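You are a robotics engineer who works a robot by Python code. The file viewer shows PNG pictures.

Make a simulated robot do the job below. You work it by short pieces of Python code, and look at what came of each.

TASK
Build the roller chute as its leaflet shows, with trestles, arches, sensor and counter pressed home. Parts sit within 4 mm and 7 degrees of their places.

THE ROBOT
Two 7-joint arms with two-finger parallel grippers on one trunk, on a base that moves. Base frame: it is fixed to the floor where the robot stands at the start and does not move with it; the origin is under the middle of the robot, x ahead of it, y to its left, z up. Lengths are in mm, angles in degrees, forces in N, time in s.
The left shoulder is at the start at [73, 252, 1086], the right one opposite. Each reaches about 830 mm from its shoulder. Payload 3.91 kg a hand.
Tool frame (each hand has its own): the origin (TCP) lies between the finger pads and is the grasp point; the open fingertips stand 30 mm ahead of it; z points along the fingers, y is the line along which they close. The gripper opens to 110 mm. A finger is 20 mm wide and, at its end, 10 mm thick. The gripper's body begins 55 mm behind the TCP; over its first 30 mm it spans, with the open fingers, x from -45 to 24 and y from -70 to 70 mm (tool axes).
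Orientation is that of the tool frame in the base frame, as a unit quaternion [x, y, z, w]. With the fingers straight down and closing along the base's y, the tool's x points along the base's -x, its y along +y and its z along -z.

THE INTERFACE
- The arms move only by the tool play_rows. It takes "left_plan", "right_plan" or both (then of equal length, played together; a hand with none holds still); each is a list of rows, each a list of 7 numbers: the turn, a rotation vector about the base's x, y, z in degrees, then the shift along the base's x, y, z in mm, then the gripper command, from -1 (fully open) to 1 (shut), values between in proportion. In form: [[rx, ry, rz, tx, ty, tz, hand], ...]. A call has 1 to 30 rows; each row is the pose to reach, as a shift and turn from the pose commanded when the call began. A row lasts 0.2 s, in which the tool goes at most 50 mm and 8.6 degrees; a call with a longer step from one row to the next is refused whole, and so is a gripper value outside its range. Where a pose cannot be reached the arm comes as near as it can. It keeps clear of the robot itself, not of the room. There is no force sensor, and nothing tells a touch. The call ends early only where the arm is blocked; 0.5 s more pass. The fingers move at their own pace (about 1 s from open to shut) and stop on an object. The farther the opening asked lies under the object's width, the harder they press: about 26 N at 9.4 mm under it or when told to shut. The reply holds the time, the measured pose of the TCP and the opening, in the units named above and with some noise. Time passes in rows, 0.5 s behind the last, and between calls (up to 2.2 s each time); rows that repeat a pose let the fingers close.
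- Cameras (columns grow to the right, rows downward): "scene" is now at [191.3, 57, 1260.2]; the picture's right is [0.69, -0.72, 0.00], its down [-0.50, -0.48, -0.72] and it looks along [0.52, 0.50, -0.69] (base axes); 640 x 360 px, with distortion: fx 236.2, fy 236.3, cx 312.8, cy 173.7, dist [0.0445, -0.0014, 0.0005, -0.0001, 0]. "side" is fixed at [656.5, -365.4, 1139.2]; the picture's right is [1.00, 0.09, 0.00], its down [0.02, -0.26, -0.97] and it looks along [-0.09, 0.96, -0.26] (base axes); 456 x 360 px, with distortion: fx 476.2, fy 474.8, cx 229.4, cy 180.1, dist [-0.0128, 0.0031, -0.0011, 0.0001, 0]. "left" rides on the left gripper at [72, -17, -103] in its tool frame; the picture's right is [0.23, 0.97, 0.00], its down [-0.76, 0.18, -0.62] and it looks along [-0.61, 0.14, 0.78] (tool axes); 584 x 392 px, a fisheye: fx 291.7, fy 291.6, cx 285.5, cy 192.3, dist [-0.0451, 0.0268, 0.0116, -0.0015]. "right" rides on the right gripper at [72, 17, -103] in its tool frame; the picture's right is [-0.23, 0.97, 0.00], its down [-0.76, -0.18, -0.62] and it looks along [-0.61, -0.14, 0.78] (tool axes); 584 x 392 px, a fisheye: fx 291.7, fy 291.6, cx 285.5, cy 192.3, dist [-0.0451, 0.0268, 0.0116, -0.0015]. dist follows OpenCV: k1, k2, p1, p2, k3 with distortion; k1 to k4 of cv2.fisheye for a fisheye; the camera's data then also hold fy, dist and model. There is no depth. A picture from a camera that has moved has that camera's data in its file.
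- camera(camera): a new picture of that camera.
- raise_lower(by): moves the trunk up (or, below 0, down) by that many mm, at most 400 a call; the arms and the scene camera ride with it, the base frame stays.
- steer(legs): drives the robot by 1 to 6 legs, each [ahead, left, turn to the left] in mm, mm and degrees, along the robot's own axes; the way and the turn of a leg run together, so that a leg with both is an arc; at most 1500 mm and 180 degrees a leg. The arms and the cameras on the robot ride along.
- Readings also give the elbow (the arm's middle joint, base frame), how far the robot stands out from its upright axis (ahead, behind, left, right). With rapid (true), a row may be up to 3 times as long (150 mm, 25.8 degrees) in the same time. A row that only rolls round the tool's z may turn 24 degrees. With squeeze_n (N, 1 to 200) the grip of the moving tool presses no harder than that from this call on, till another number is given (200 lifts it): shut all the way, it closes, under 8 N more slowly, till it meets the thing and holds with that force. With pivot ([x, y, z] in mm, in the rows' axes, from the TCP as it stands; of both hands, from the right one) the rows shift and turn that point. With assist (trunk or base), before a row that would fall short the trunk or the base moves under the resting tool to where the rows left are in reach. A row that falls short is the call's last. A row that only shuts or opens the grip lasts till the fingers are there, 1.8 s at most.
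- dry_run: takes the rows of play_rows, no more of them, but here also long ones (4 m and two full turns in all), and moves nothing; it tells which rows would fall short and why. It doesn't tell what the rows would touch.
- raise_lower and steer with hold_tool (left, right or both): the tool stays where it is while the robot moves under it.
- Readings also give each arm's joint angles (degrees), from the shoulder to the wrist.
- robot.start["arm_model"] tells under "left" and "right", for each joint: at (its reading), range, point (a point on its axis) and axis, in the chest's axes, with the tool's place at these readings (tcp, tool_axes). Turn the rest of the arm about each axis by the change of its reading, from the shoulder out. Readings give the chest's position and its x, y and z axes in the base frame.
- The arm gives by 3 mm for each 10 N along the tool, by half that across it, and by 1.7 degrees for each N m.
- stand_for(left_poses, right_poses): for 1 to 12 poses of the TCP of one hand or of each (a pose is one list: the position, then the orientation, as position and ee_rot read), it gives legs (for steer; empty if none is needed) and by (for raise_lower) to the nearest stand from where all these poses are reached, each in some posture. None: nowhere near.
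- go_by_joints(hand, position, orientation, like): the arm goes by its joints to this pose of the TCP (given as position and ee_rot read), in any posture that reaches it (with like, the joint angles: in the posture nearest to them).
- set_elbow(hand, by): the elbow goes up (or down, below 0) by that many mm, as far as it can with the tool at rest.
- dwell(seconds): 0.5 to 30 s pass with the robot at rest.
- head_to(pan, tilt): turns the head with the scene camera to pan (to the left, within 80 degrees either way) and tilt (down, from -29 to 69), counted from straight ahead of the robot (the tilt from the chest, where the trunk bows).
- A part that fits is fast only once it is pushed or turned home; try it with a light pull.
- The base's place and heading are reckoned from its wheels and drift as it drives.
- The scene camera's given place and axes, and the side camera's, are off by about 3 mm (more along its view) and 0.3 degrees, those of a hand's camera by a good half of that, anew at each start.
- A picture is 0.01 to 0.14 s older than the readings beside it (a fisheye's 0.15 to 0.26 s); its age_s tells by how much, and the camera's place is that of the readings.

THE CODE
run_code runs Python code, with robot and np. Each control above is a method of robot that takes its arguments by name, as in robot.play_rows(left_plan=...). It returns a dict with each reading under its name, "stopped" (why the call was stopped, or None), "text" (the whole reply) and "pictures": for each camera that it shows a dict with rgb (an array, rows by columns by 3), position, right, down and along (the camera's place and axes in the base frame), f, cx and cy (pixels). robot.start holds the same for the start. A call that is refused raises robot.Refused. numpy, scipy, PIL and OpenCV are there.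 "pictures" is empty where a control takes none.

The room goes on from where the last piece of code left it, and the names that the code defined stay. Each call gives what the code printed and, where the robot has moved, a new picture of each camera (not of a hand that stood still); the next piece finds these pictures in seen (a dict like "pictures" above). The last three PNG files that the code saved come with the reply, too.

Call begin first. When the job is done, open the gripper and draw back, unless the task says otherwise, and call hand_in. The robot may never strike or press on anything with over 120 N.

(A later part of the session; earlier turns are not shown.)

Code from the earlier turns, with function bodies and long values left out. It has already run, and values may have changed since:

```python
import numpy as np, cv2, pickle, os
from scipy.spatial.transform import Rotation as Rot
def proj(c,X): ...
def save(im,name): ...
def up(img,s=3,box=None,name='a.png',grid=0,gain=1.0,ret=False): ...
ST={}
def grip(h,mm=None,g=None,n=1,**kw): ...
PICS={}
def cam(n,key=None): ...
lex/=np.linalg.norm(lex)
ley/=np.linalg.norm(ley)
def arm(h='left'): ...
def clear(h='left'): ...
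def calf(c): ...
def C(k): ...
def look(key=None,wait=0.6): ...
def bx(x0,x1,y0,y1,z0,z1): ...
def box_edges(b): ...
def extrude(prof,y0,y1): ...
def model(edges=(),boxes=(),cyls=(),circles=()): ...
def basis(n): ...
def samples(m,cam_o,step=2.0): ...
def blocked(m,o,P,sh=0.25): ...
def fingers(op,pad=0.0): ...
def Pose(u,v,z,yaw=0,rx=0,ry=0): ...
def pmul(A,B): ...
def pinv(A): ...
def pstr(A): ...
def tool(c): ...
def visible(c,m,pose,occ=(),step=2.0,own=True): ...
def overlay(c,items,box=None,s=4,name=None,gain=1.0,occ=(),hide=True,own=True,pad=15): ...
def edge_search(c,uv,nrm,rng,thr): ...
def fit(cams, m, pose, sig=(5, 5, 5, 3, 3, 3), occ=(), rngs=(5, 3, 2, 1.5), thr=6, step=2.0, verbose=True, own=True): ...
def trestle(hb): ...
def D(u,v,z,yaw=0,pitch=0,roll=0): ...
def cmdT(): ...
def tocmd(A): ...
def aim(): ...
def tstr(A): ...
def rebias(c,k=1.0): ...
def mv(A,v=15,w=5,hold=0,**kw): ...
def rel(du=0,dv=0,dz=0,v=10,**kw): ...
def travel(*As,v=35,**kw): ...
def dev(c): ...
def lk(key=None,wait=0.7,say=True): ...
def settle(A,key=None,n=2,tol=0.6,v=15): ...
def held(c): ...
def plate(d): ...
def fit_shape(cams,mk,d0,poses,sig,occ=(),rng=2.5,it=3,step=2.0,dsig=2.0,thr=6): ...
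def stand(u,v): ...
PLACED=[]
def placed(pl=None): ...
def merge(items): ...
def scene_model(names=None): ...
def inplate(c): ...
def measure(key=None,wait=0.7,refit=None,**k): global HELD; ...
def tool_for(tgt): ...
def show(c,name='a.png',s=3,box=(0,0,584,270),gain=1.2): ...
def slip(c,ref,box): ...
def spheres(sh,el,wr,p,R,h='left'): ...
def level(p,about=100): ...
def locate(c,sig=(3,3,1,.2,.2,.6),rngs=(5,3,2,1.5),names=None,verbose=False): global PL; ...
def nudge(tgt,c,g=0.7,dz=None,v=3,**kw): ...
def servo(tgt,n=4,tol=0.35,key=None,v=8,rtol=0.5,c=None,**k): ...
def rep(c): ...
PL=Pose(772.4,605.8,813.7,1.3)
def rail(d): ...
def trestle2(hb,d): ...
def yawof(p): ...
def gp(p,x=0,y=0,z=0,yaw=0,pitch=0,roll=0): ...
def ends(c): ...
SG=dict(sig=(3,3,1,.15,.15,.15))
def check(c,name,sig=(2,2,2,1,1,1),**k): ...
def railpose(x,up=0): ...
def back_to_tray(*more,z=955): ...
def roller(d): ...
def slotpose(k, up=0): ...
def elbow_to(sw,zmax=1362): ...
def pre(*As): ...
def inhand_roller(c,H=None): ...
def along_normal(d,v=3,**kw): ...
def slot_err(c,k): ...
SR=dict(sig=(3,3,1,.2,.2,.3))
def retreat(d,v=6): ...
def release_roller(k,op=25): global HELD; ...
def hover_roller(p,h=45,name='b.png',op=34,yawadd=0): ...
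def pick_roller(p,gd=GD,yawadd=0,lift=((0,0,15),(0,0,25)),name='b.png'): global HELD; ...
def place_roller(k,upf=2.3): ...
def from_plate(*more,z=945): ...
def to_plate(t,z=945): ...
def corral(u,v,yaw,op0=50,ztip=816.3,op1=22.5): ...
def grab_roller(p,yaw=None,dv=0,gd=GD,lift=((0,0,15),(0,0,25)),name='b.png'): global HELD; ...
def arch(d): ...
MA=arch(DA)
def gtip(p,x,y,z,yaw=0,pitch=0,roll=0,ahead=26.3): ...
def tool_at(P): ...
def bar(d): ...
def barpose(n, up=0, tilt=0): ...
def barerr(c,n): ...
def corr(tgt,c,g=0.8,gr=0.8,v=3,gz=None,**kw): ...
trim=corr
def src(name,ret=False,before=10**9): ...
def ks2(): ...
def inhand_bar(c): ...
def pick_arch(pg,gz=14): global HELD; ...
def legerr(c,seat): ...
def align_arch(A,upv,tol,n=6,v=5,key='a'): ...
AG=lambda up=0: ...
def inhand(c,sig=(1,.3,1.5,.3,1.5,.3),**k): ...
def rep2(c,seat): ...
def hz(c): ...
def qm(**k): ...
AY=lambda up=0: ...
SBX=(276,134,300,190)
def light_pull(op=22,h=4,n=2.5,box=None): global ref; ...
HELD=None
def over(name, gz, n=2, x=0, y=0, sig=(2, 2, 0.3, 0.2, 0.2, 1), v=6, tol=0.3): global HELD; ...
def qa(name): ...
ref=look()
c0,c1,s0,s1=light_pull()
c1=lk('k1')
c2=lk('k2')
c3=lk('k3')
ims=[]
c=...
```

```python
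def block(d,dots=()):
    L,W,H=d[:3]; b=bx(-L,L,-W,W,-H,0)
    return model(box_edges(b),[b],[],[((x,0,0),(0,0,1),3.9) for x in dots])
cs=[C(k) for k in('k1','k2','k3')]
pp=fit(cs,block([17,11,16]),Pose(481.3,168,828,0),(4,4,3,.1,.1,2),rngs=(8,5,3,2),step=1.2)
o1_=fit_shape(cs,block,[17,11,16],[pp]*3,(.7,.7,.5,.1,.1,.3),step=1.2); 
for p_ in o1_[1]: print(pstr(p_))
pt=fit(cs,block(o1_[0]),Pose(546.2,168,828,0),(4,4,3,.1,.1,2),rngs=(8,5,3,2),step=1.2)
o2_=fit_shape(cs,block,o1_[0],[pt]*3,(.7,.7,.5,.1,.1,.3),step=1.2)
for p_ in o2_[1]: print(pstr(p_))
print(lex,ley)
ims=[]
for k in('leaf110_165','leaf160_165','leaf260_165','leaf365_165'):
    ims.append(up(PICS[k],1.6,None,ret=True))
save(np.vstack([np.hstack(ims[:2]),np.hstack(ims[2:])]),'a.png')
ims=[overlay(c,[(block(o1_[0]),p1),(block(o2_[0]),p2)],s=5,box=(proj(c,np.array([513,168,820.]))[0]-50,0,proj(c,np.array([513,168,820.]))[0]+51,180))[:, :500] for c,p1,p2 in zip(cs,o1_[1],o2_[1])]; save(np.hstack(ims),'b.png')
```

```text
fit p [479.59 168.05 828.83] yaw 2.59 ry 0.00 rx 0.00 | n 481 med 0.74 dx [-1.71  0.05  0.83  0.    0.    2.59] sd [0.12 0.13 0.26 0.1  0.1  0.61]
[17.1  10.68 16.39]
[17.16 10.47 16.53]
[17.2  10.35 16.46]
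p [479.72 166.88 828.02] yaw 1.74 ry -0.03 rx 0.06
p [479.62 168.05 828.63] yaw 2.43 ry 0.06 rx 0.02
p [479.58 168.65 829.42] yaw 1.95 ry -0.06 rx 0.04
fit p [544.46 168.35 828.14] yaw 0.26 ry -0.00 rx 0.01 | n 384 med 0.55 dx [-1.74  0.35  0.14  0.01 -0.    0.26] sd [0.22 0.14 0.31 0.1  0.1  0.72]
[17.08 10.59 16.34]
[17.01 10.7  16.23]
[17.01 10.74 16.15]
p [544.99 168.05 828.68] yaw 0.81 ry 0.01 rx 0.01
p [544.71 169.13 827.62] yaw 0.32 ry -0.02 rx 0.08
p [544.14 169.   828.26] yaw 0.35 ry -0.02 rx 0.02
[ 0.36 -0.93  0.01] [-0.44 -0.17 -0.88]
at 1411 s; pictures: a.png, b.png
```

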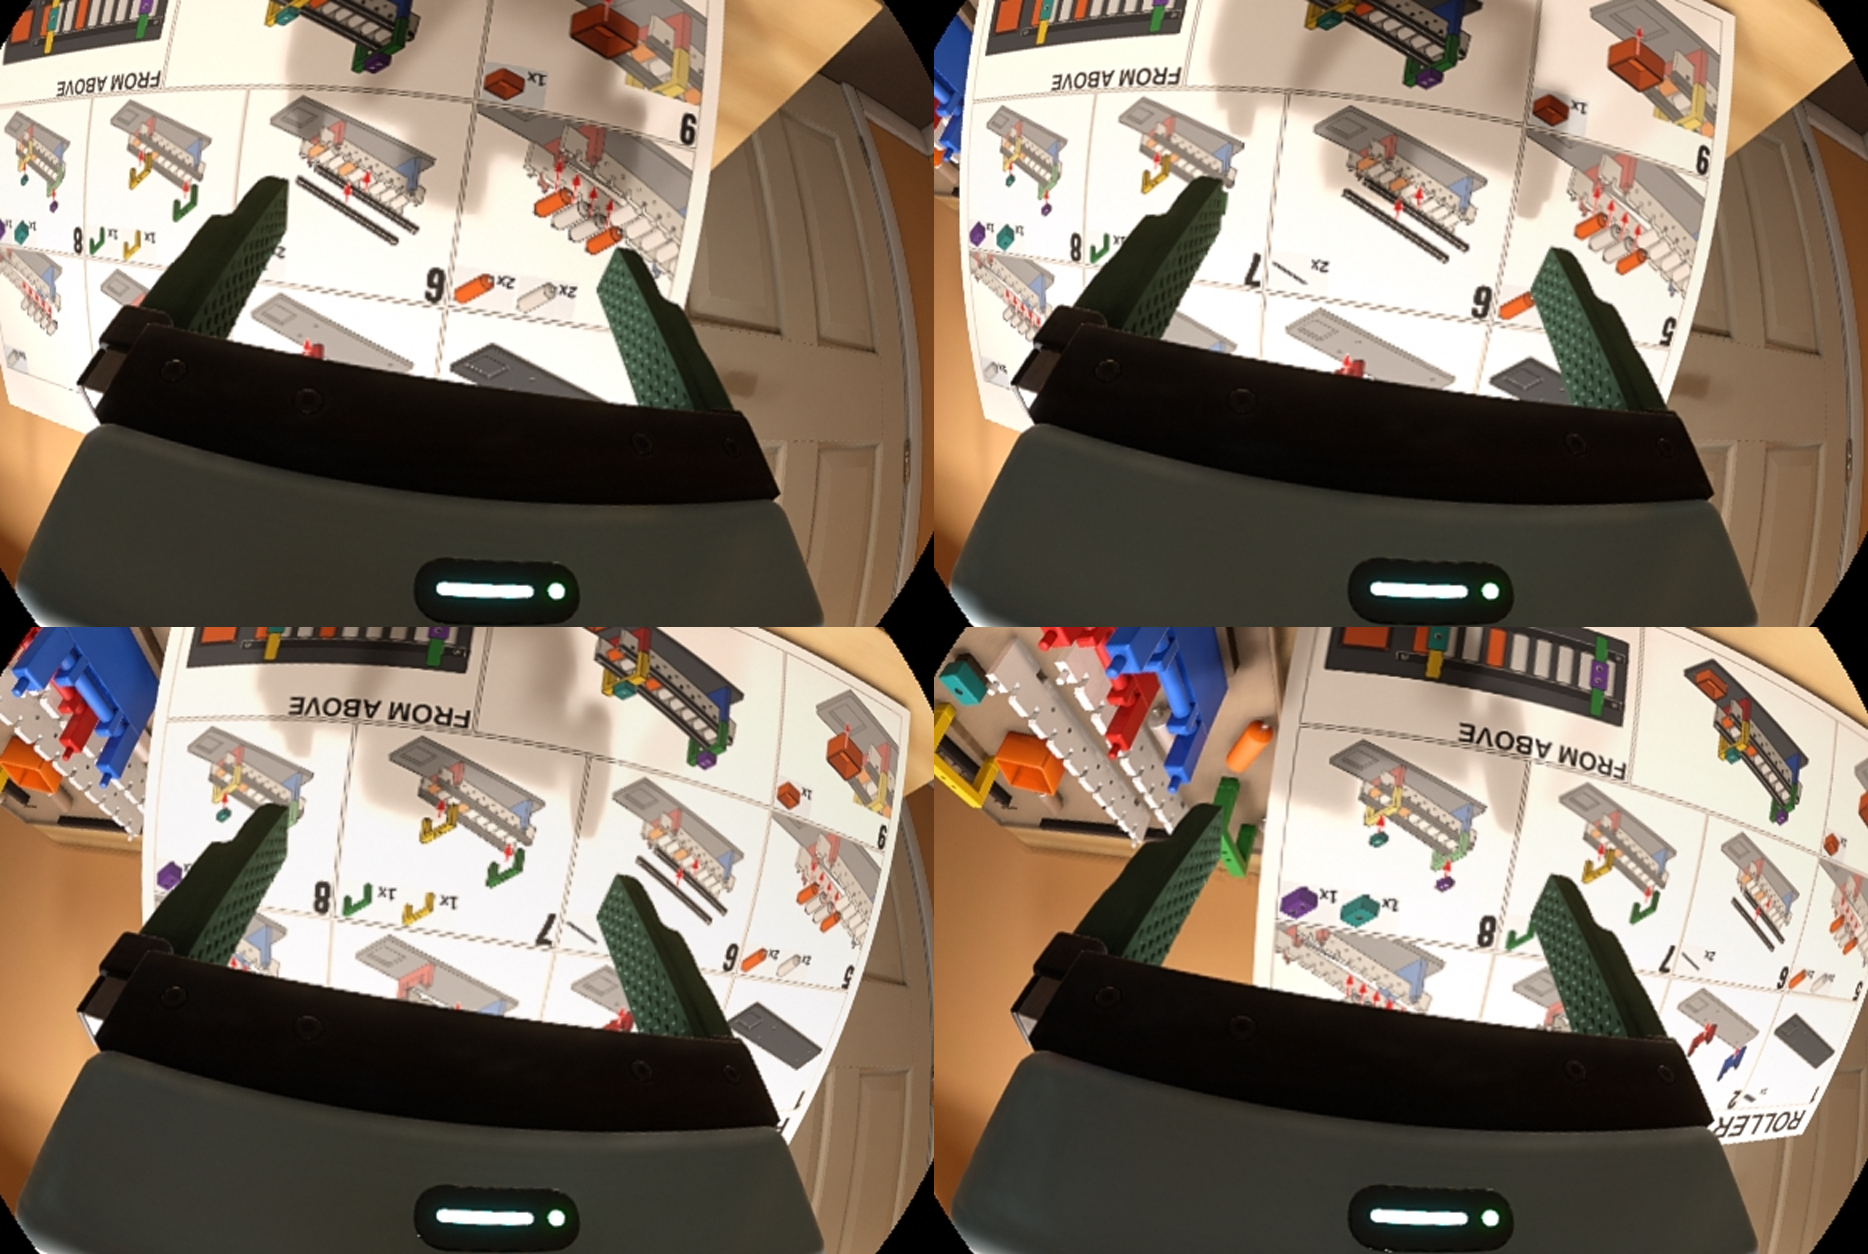

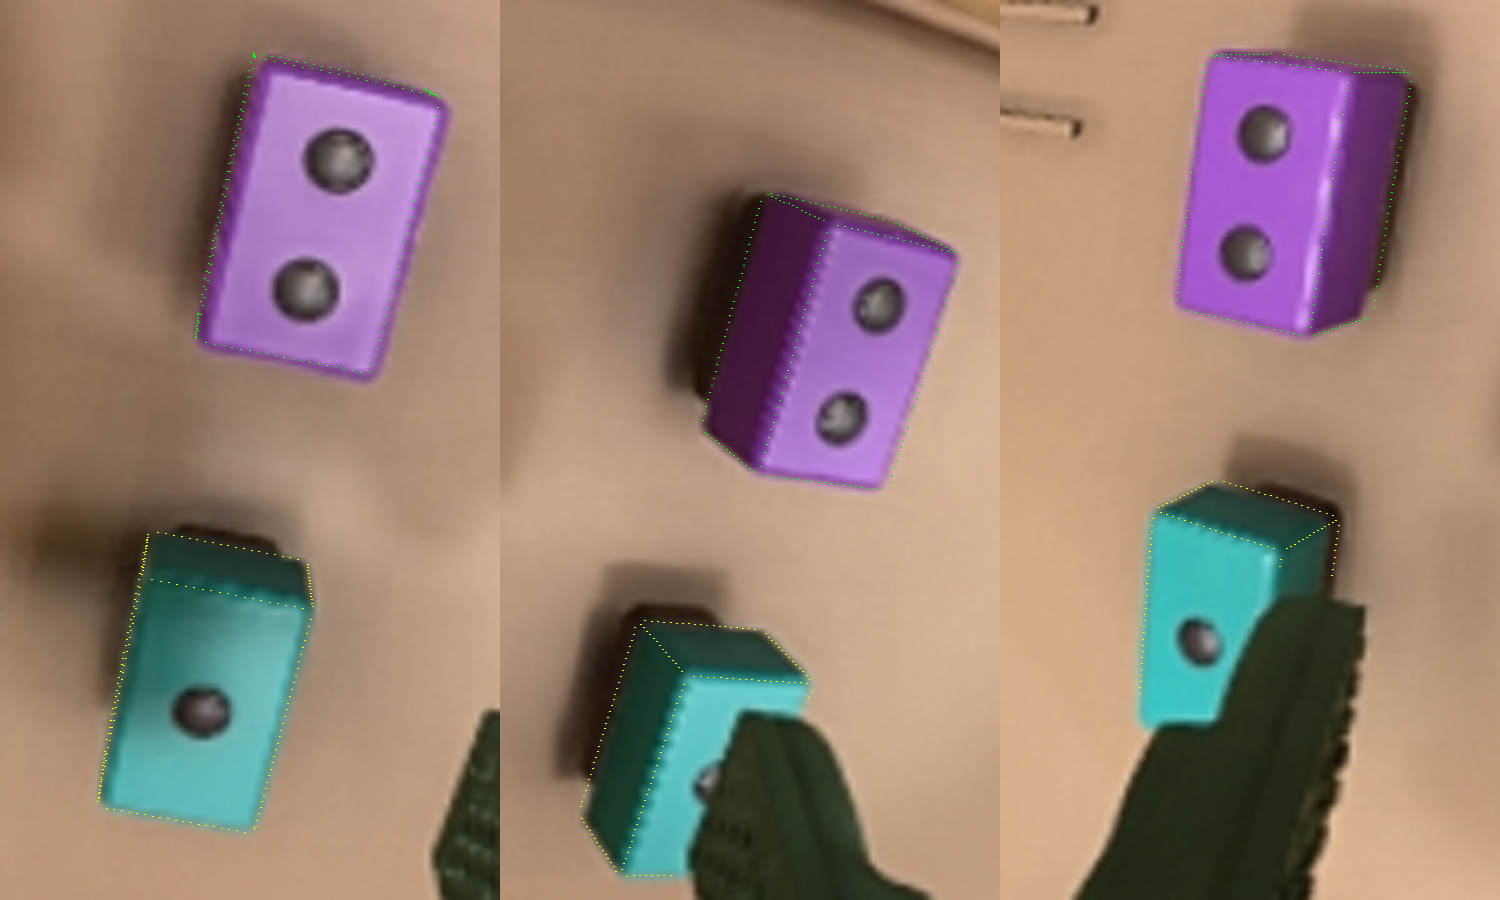

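```python
def blockP(d):
    L,W,H,dx,dr,dz=d; b=bx(-L,L,-W,W,-H,0)
    return model(box_edges(b),[b],[],[((s*dx,0,dz),(0,0,1),dr) for s in(1,-1)])
def blockT(d):
    L,W,H,dr,dz=d; b=bx(-L,L,-W,W,-H,0)
    return model(box_edges(b),[b],[],[((0,0,dz),(0,0,1),dr)])
pp=Pose(479.6,167.8,828.5,1.5)
grip('left',34); travel(D(500,170,890,0),gp(pp,0,0,48),v=20); c=lk('k4'); rebias(c)
cs=[C(k) for k in('k1','k2','k3','k4')]
oP=fit_shape(cs,blockP,[17.1,10.6,16.3,8,3.9,0.6],[pp]*4,(.7,.7,.5,.1,.1,.5),step=1.0,it=4)
for p_ in oP[1]: print(pstr(p_))
oT=fit_shape(cs,blockT,[17.1,10.6,16.3,3.9,0.6],[Pose(544.6,168.6,828.3,0.4)]*4,(.7,.7,.5,.1,.1,.5),step=1.0,it=4)
for p_ in oT[1]: print(pstr(p_))
overlay(c,[(blockP(oP[0]),oP[1][3])],box=(230,60,350,200),s=8,name='a.png')
```

```text
left opening 34.0 pos [412.2, 399.1, 884.4] 
  elbow 1249 -> 1316 swivel 56 -> 36 
tcp [479.45 167.64 875.4 ] ypr [ 1.5  -0.52  0.33] err [0.1  0.06 0.25] q [-32.7, 139.5, 26.6, 112.0, 103.5, -45.3, 112.7] clear []
  tool p [479.46 167.39 876.13] ypr [ 1.52 -0.47  0.29] dev [-0.14 -0.41 -0.37] [0.27 0.48 0.02] open 34.0
[17.16 10.61 16.14  7.97  3.78  0.34]
[17.19 10.62 15.99  7.97  3.78  0.18]
[17.22 10.6  15.82  7.96  3.78  0.11]
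[17.21 10.58 15.64  7.96  3.78  0.09]
p [480.73 167.36 827.56] yaw 1.73 ry 0.03 rx -0.04
p [479.67 168.22 828.19] yaw 1.32 ry 0.09 rx -0.04
p [479.69 168.16 828.91] yaw 0.98 ry -0.03 rx 0.04
p [480.   166.16 829.49] yaw 1.21 ry 0.09 rx -0.06
[17.07 10.63 15.89  3.75  0.68]
[17.05 10.66 15.64  3.73  0.73]
[17.04 10.68 15.53  3.73  0.74]
[17.05 10.69 15.48  3.73  0.76]
p [544.59 168.01 829.15] yaw 1.12 ry 0.02 rx -0.02
p [544.71 169.02 827.43] yaw 0.74 ry -0.01 rx 0.09
p [544.11 169.18 828.79] yaw 0.32 ry -0.05 rx 0.03
p [545.37 166.86 827.65] yaw 0.51 ry -0.04 rx 0.04
at 1416 s; pictures: scene, left, side, a.png
```

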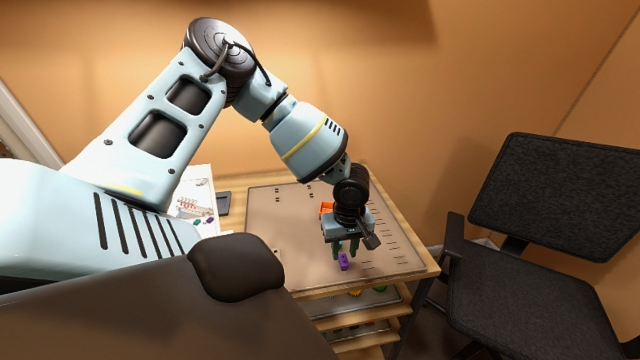

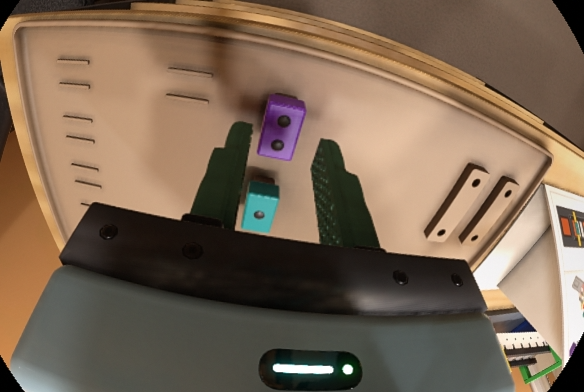

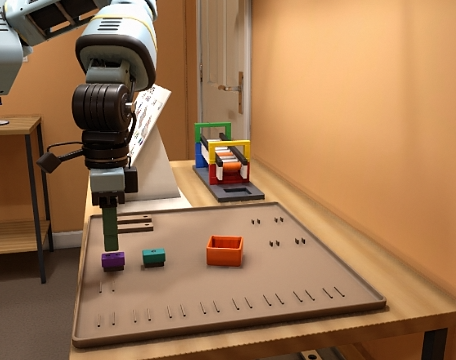

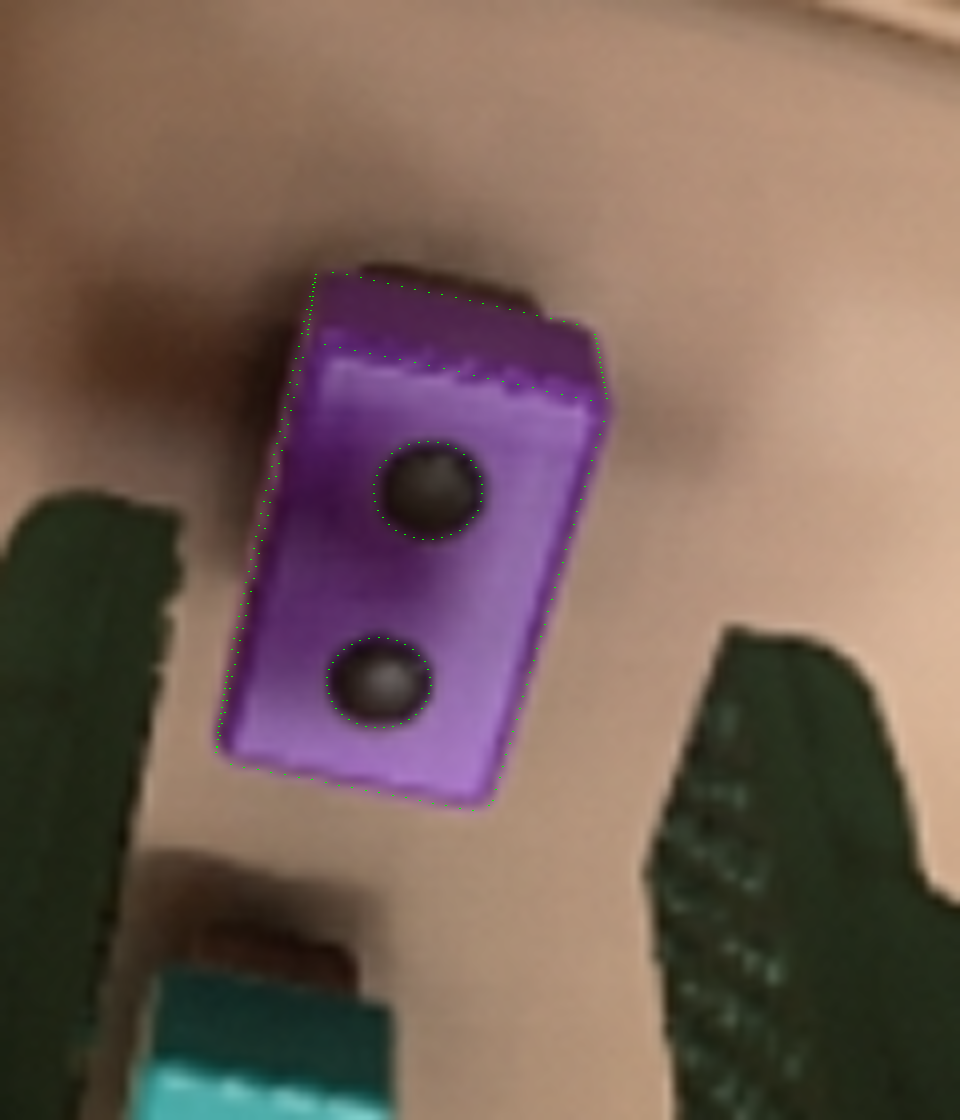

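```python
MPu=blockP([17.18,10.62,15.7,7.97,3.78,0.35]); MTe=blockT([17.12,10.66,15.6,3.75,0.55])
def pick_block(m,p,gz=15.5):
    global HELD
    p=Pose(p[0][0],p[0][1],828.4,yawof(p))
    c=settle(gp(p,0,0,36),n=1,v=10); p=fit(c,m,p,(2,2,.2,.1,.1,1),step=1.0)
    c=settle(gp(p,0,0,gz),n=1,v=7)
    for i in range(3):
        p=fit(c,m,p,(2,2,.2,.1,.1,1),step=1.0,verbose=False); h=pmul(pinv(tool(c)),p); print(pstr(h))
        if abs(h[0][1])<0.6 and abs(h[0][0])<1: break
        d=gp(p,0,0,gz)[0]-c['P']; rel(0.7*d[0],0.7*d[1],0,v=2); c=look()
    grip('left',g=1,n=2); assert 19<ST['left_opening']<23
    HELD=(m,(np.array([h[0][0],0,h[0][2]]),Rot.from_euler('ZYX',[180,0,180],degrees=True)))
    rel(dz=12,v=2.5); rel(dz=25,v=9); c=lk()
    p2=fit(c,m,held(c)[1],(1.5,.3,.7,.3,.7,.3),step=1.0); HELD=(m,pmul(pinv(tool(c)),p2)); print('in hand',pstr(HELD[1]))
    overlay(c,[held(c)],box=(230,80,350,220),s=7,gain=1.2,name='a.png')
    s_=calf(cam('side')); x,y=proj(s_,held(c)[1][0]); up(s_,10,(x-40,y-30,x+40,y+55),'b.png',gain=1.3); return c
c=pick_block(MPu,oP[1][3])
```

```text
settled p [481.65 165.65 863.6 ] ypr [ 1.11 -0.01  0.23] dev [ 1.65 -0.51 -0.8 ] [ 0.23  0.01 -0.11] n 1
fit p [480.   167.79 828.4 ] yaw 1.11 ry 0.01 rx -0.00 | n 264 med 0.31 dx [ 0.04  1.63  0.   -0.    0.01 -0.1 ] sd [0.16 0.1  0.2  0.1  0.1  0.5 ]
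  settled p [480.7  167.03 843.53] ypr [ 1.12 -0.14 -0.33] dev [ 0.7  -0.77 -0.37] [-0.33  0.13  0.01] n 1
p [-0.08 -0.37 15.13] yaw -179.81 ry 0.13 rx -179.68
left opening 21.1 pos [400.2, 314.8, 843.5] 
  tool p [479.12 167.7  880.51] ypr [ 1.16 -0.15 -0.36] dev [-1.24  0.29 -0.21] [-0.2   0.07  0.04] open 21.1
fit p [479.89 167.62 865.07] yaw 1.25 ry 0.01 rx -0.41 | n 168 med 0.39 dx [ 0.73 -0.   -0.31 -0.05 -0.14  0.09] sd [0.32 0.14 0.53 0.29 0.56 0.27]
in hand p [-0.81 -0.   15.44] yaw 179.91 ry 0.14 rx 179.95
at 1425 s; pictures: scene, left, side, a.png, b.png
```

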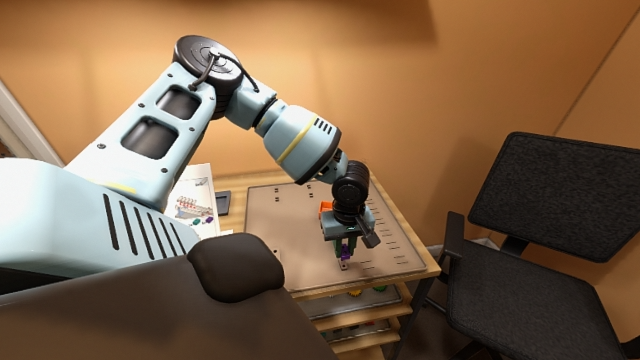

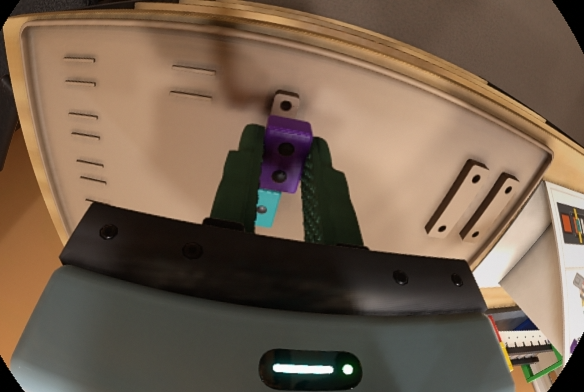

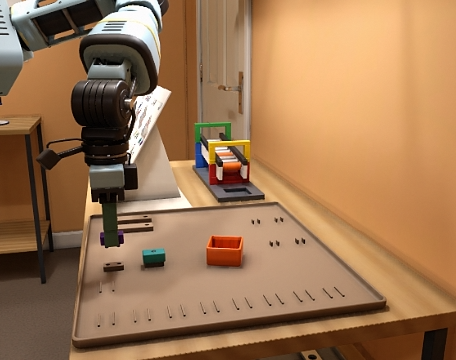

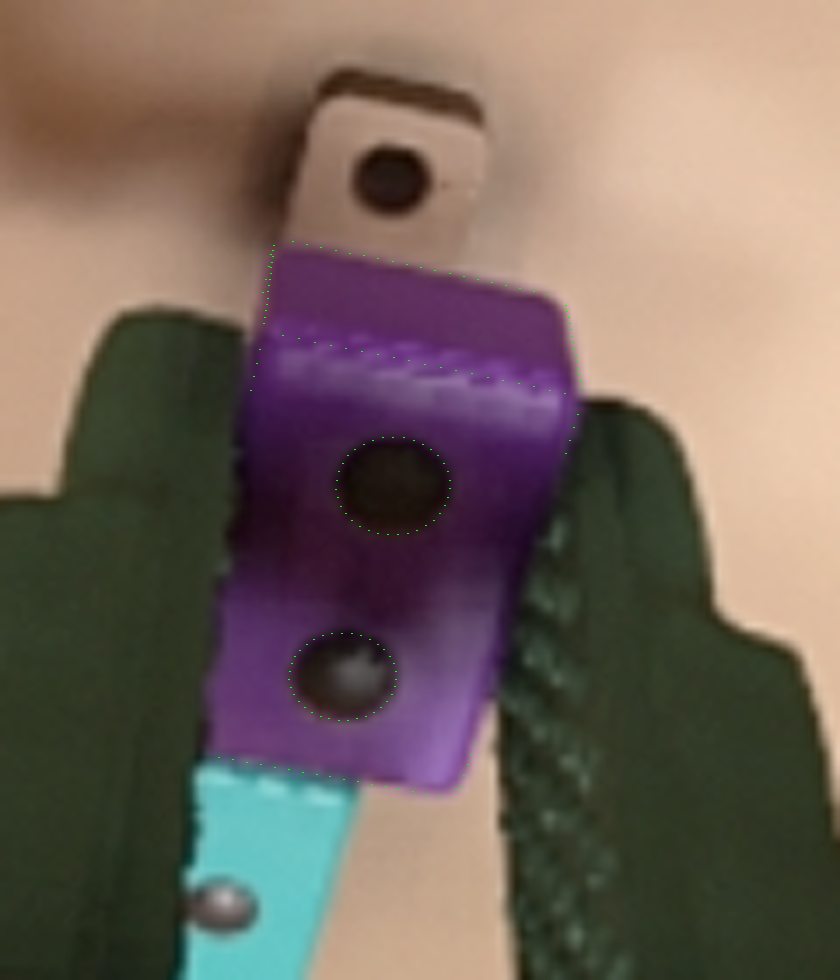

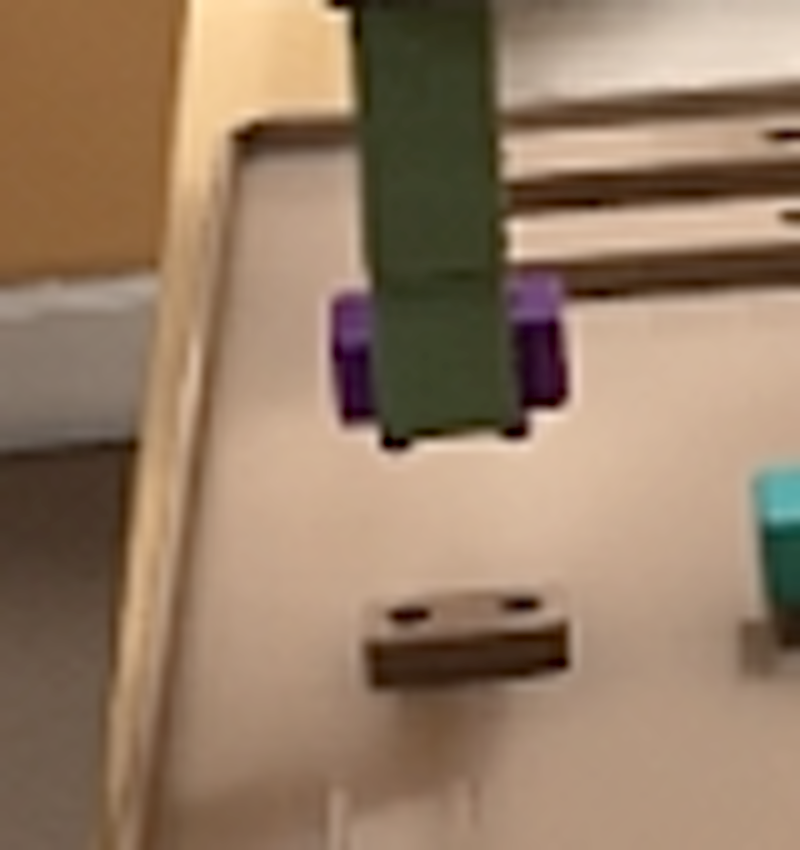

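```python
def setp(name,P):
    i=[k[0] for k in PLACED].index(name); PLACED[i]=(name,PLACED[i][1],P)
def getp(name): return [k for k in PLACED if k[0]==name][0][2]
setp('green',Pose(0,194.8,131.5,-0.1)); setp('yellow',Pose(-0.2,0.05,111.55,0))
travel(D(560,200,935,0),v=30); stand(122,401)
BP=lambda up=0,x=0: pmul(getp('green'),Pose(x,0,16+up))
travel(D(760,330,980,0),D(775,450,1008,1),D(775,700,1010,1.5),tool_for(BP(26,22)),v=30)
c=look(); locate(c,sig=(5,5,1,.2,.2,.6),rngs=(8,5,3,2),verbose=True); c=measure('bp0',**SG); rg=check(c,'green',sig=(1,1,.3,.2,.2,.5),rngs=(2,1.5),step=1.0); inhand(c,sig=(1,.3,.5,.3,.5,.3)); print(clear())
show(c,box=(200,0,400,220),s=6,gain=1.3)
```

```text
tcp [559.76 200.92 934.9 ] ypr [-0.01  0.04  0.23] err [1.26 0.4  0.4 ] q [-25.7, 122.6, 31.9, 107.4, 104.0, -62.9, 95.6] clear []
walk [[74.59348829666409, 108.66862227389664, 0]] None -> [124.66 400.83   0.  ] -40.7
  elbow 1245 -> 1314 swivel 66 -> 47 
  elbow 1344 -> 1314 swivel 49 -> 57 
tcp [ 785.66  802.05 1002.5 ] ypr [ 1.38 -0.32  0.17] err [0.22 1.18 0.32] q [80.5, 136.5, -91.8, 79.5, 120.2, -70.9, -1.8] clear [('lamp', 49, 'elbow'), ('leaf', 61, 'cam')]
fit p [768.74 606.64 812.54] yaw 1.47 ry -0.18 rx -0.19 | n 1272 med 0.56 dx [-0.96  0.93 -0.64 -0.19 -0.18 -0.22] sd [0.21 0.16 0.21 0.1  0.15 0.06]
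  part in plate: p [ 21.99 194.3  174.92] yaw -0.04 ry 0.34 rx 0.57 | plate [769.1 606.2 812.7] 1.58 | cmd z 1002.2 open 20.9
   green p [  0.04 195.28 131.6 ] yaw -0.23 ry 0.01 rx -0.03 | off [0.04 0.48 0.1 ]
   in-hand change [-0.11 -0.09 -0.07] [-0.02  0.1   0.07]
{'lamp': (151, 'fore'), 'leaflet': (80, 'cam'), 'stand': (158, 'finger'), 'wall': (104, 'fore')}
at 1442 s; pictures: scene, right, left, side, a.png
```

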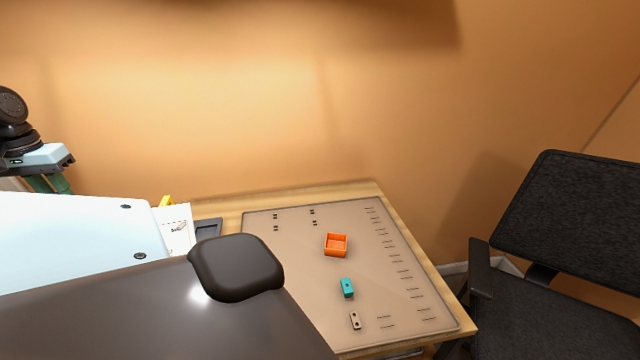

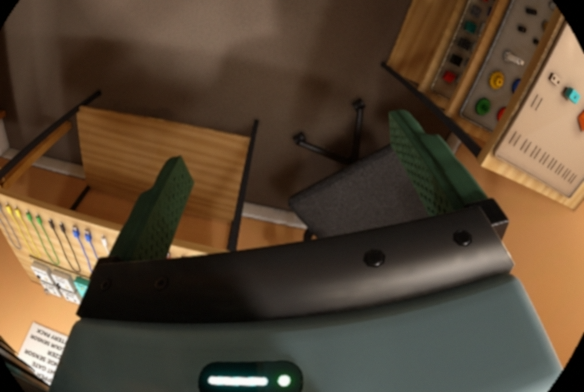

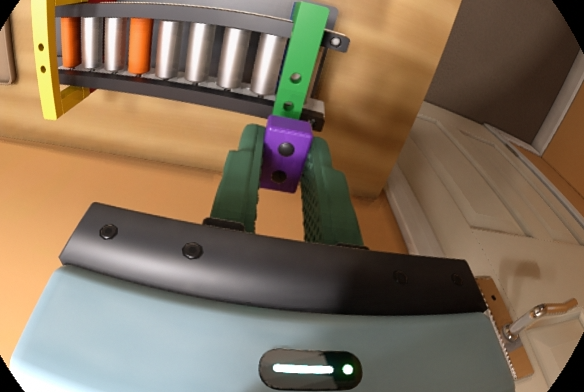

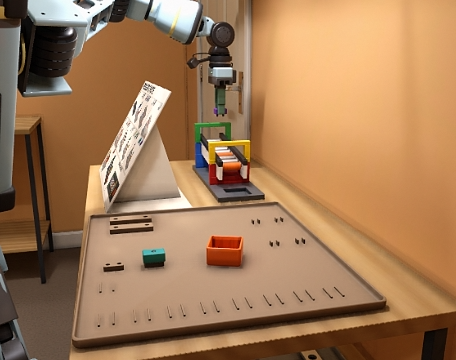

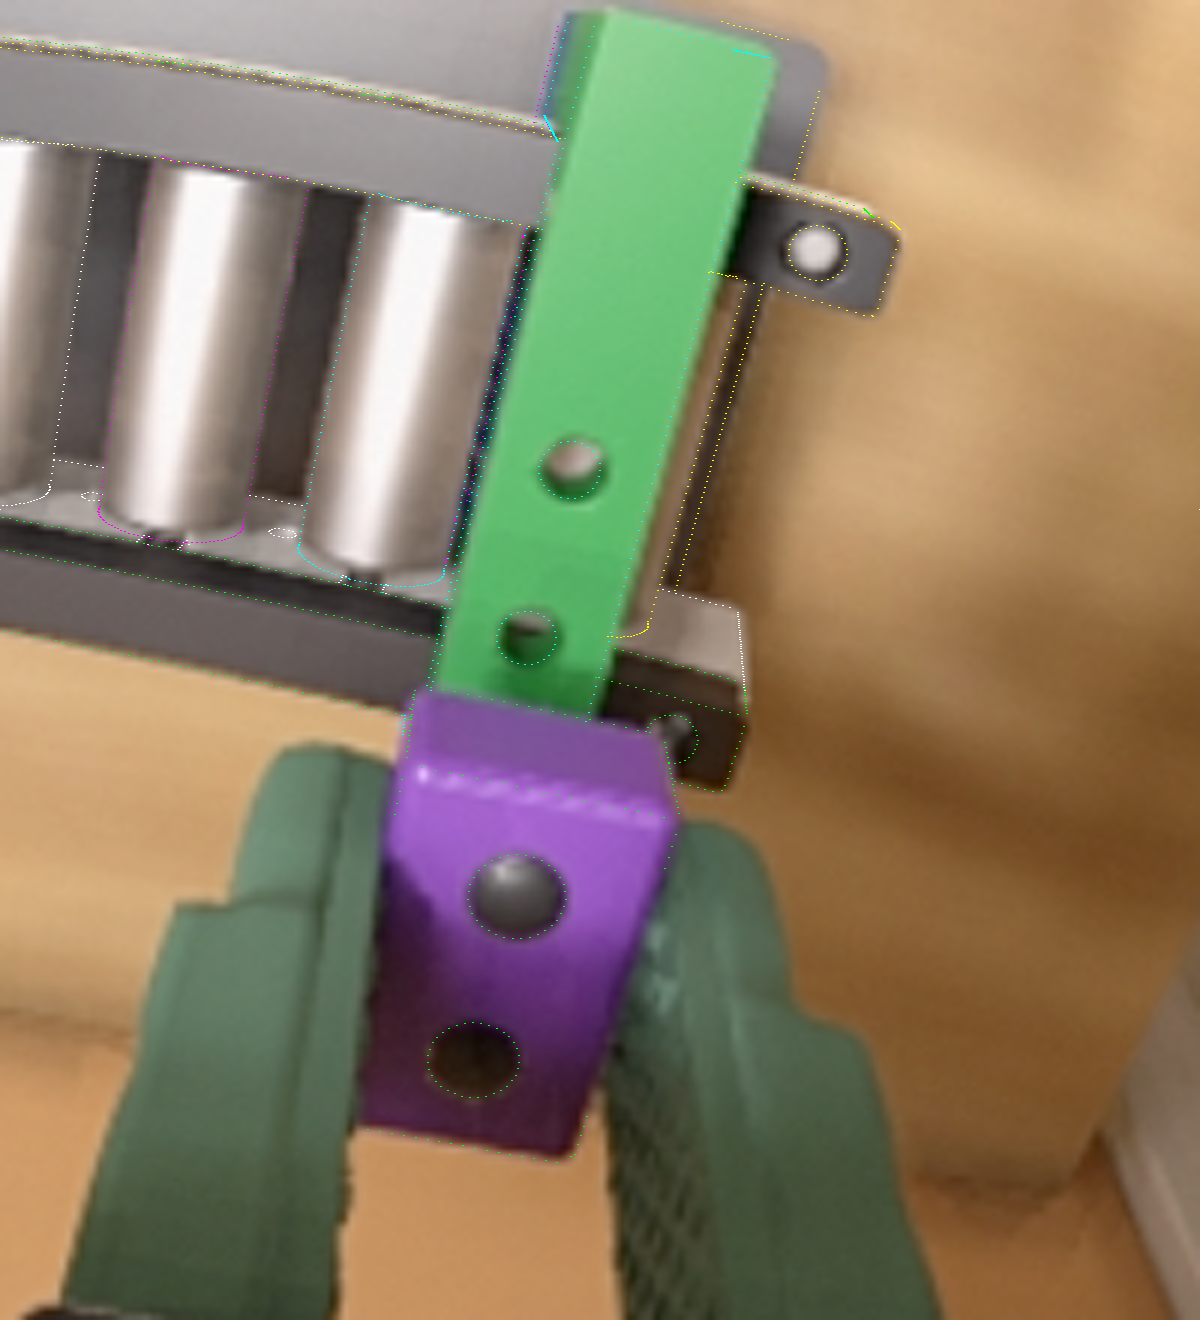

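```python
def berr(name,key=None):
    c=look(key); locate(c,**SG); rebias(c)
    Pa=fit(c,MA,pmul(PL,getp(name)),(1,1,.25,.1,.1,.3),occ=[held(c)],rngs=(2,1.5),step=1.0,verbose=False)
    d=pmul(pinv(Pa),held(c)[1]); L=[d[1].apply([s*9,0,-24])+d[0]-[s*9,0,-8] for s in(-1,1)]
    print('  pegs',np.round(L[0],2),np.round(L[1],2),'ypr',np.round(d[1].as_euler('ZYX',degrees=True),2),'| cmd z %.1f'%cmdT()[0][2],'arch',np.round(pmul(pinv(PL),Pa)[0],2),'slip',slip(c,ref,SBB)[0])
    return c,pmul(pinv(PL),Pa),L
def align_block(name,upv,tol,n=6,v=5):
    mv(tool_for(pmul(getp(name),Pose(0,0,16+upv))),v=v)
    for i in range(n):
        c,Pa,L=berr(name)
        if max(np.abs(l[:2]).max() for l in L)<tol and abs(L[0][2]-upv)<1.2: break
        trim(pmul(Pa,Pose(0,0,16+upv)),c,g=0.7,gr=0.5)
    return c,Pa,L
setp('green',Pose(0,195.1,131.55,-0.2)); ref=c; SBB=(272,135,302,186)
c,Pa,L=align_block('green',11.5,0.25); show(c,box=(200,0,400,220),s=6,gain=1.3)
```

```text
pegs [-0.57  0.43 10.09] [-0.57  0.49 10.16] ypr [ 0.19 -0.22 -0.21] | cmd z 986.3 arch [ -0.27 195.19 131.63] slip [0. 0.]
  pegs [-0.55  0.42 10.93] [-0.55  0.48 10.99] ypr [ 0.19 -0.2  -0.25] | cmd z 987.2 arch [ -0.22 195.29 131.62] slip [0. 0.]
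  pegs [ 0.73  0.31 10.54] [ 0.73  0.35 10.62] ypr [ 0.14 -0.25 -0.22] | cmd z 987.6 arch [ -0.36 195.41 131.6 ] slip [0. 0.]
  pegs [ 0.55 -0.67 11.87] [ 0.55 -0.61 11.93] ypr [ 0.17 -0.18 -0.3 ] | cmd z 988.2 arch [ -0.52 195.17 131.61] slip [0. 0.]
  pegs [-0.67 -0.34 11.77] [-0.67 -0.44 11.67] ypr [-0.31  0.32 -0.14] | cmd z 988.0 arch [ -0.31 195.3  131.62] slip [0. 0.]
  pegs [ 0.12  0.69 11.41] [ 0.12  0.59 11.48] ypr [-0.31 -0.23  0.24] | cmd z 987.8 arch [ -0.49 195.26 131.62] slip [0. 0.]
at 1450 s; pictures: scene, left, side, a.png
```

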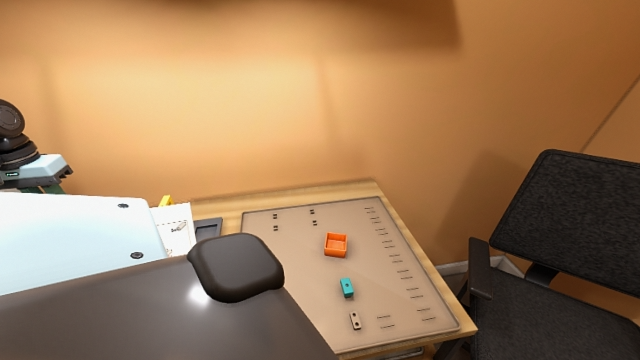

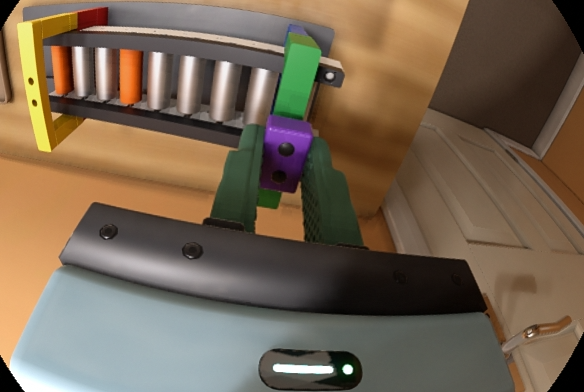

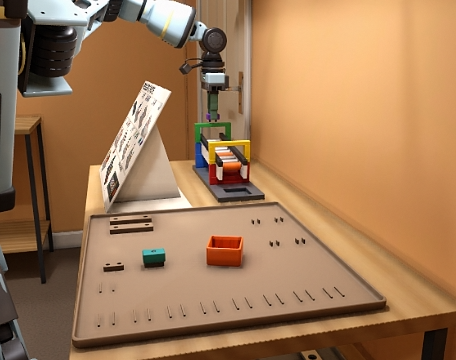

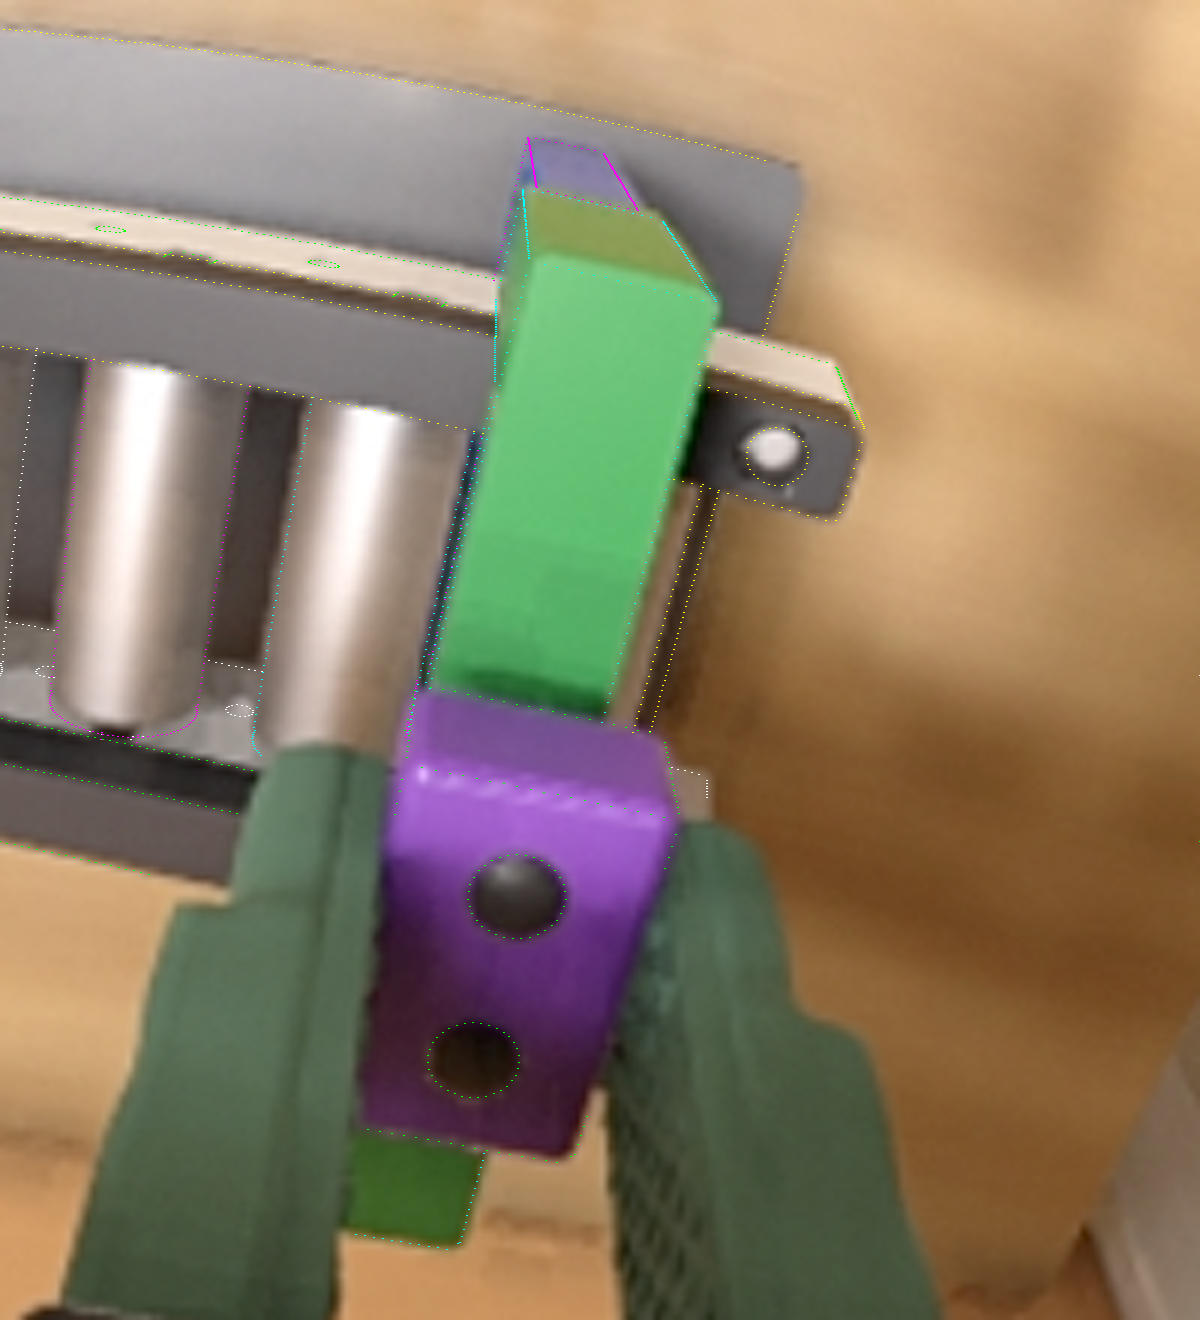

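```python
setp('green',Pose(-0.3,195.25,131.6,-0.2))
c,Pa,L=berr('green')
for upv in(10.3,9.3,8.3):
    trim(pmul(Pa,Pose(0,0,16+upv)),c,g=0.35,gr=0.15,gz=0.7,v=1); c,Pa,L=berr('green')
```

```text
pegs [-0.37 -0.02 11.63] [-0.37  0.05 11.58] ypr [0.19 0.17 0.25] | cmd z 987.9 arch [ -0.38 195.29 131.68] slip [0. 0.]
  pegs [-0.3  -0.06 10.71] [-0.3   0.   10.62] ypr [0.19 0.27 0.38] | cmd z 986.9 arch [ -0.46 195.86 131.69] slip [0. 0.]
  pegs [0.12 0.7  9.48] [0.12 0.76 9.47] ypr [ 0.17  0.05 -0.07] | cmd z 986.0 arch [ -0.37 195.49 131.68] slip [0. 0.]
  pegs [-0.05 -0.51  9.14] [-0.05 -0.46  9.1 ] ypr [0.15 0.13 0.07] | cmd z 985.2 arch [ -0.53 195.86 131.69] slip [0. 0.]
at 1454 s; pictures: scene, left, side
```

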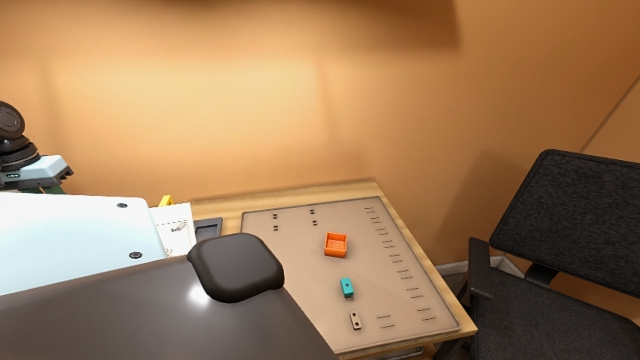

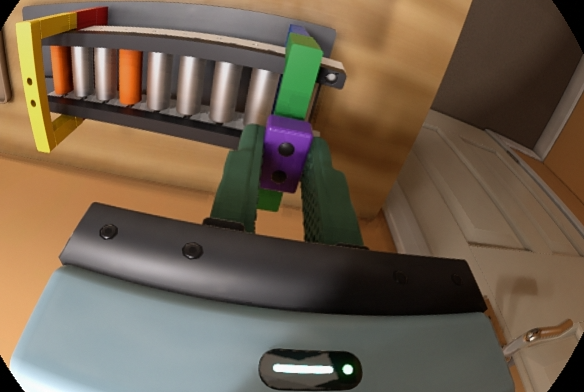

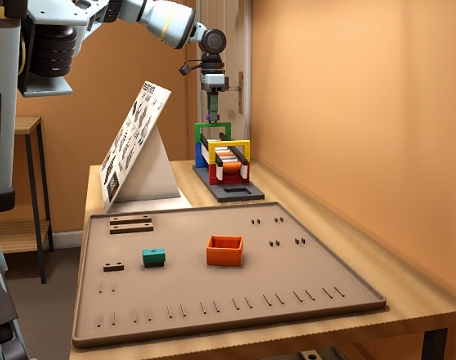

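```python
def lower_block(name,L,n=7,dv0=0):
    h0=L[0][2]; z0=cmdT()[0][2]
    for i in range(n):
        rel(dv=dv0 if i==0 else 0,dz=-1.5,v=0.75); c,Pa,L=berr(name)
        if L[0][2]-(h0+cmdT()[0][2]-z0)>1.6: print('held at',round(L[0][2],2)); break
    return c,Pa,L
c,Pa,L=lower_block('green',L,dv0=0.1); show(c,box=(200,0,400,220),s=6,gain=1.3)
```

```text
pegs [-0.18 -0.2   7.03] [-0.18 -0.15  7.02] ypr [ 0.16  0.03 -0.09] | cmd z 983.7 arch [ -0.33 195.29 131.68] slip [0. 0.]
  pegs [-0.12 -0.18  5.83] [-0.12 -0.14  5.82] ypr [ 0.14  0.06 -0.11] | cmd z 982.2 arch [ -0.36 195.3  131.68] slip [0. 0.]
  pegs [-0.09 -0.15  3.6 ] [-0.09 -0.11  3.59] ypr [ 0.15  0.04 -0.08] | cmd z 980.7 arch [ -0.36 195.4  131.68] slip [0. 0.]
  pegs [-0.05 -0.15  2.58] [-0.05 -0.11  2.56] ypr [ 0.14  0.07 -0.11] | cmd z 979.2 arch [ -0.39 195.46 131.67] slip [0. 0.]
  pegs [-0.15 -0.11  1.04] [-0.15 -0.07  1.03] ypr [ 0.14  0.02 -0.05] | cmd z 977.7 arch [ -0.32 195.65 131.68] slip [0. 0.]
  pegs [-0.07  0.    0.09] [-0.07  0.04  0.07] ypr [ 0.13  0.05 -0.12] | cmd z 976.2 arch [ -0.55 195.28 131.63] slip [0. 0.]
  pegs [-0.11  0.02 -0.05] [-0.11  0.07 -0.05] ypr [ 0.15 -0.   -0.1 ] | cmd z 974.7 arch [ -0.46 195.44 131.63] slip [0. 0.]
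at 1463 s; pictures: scene, left, side, a.png
```

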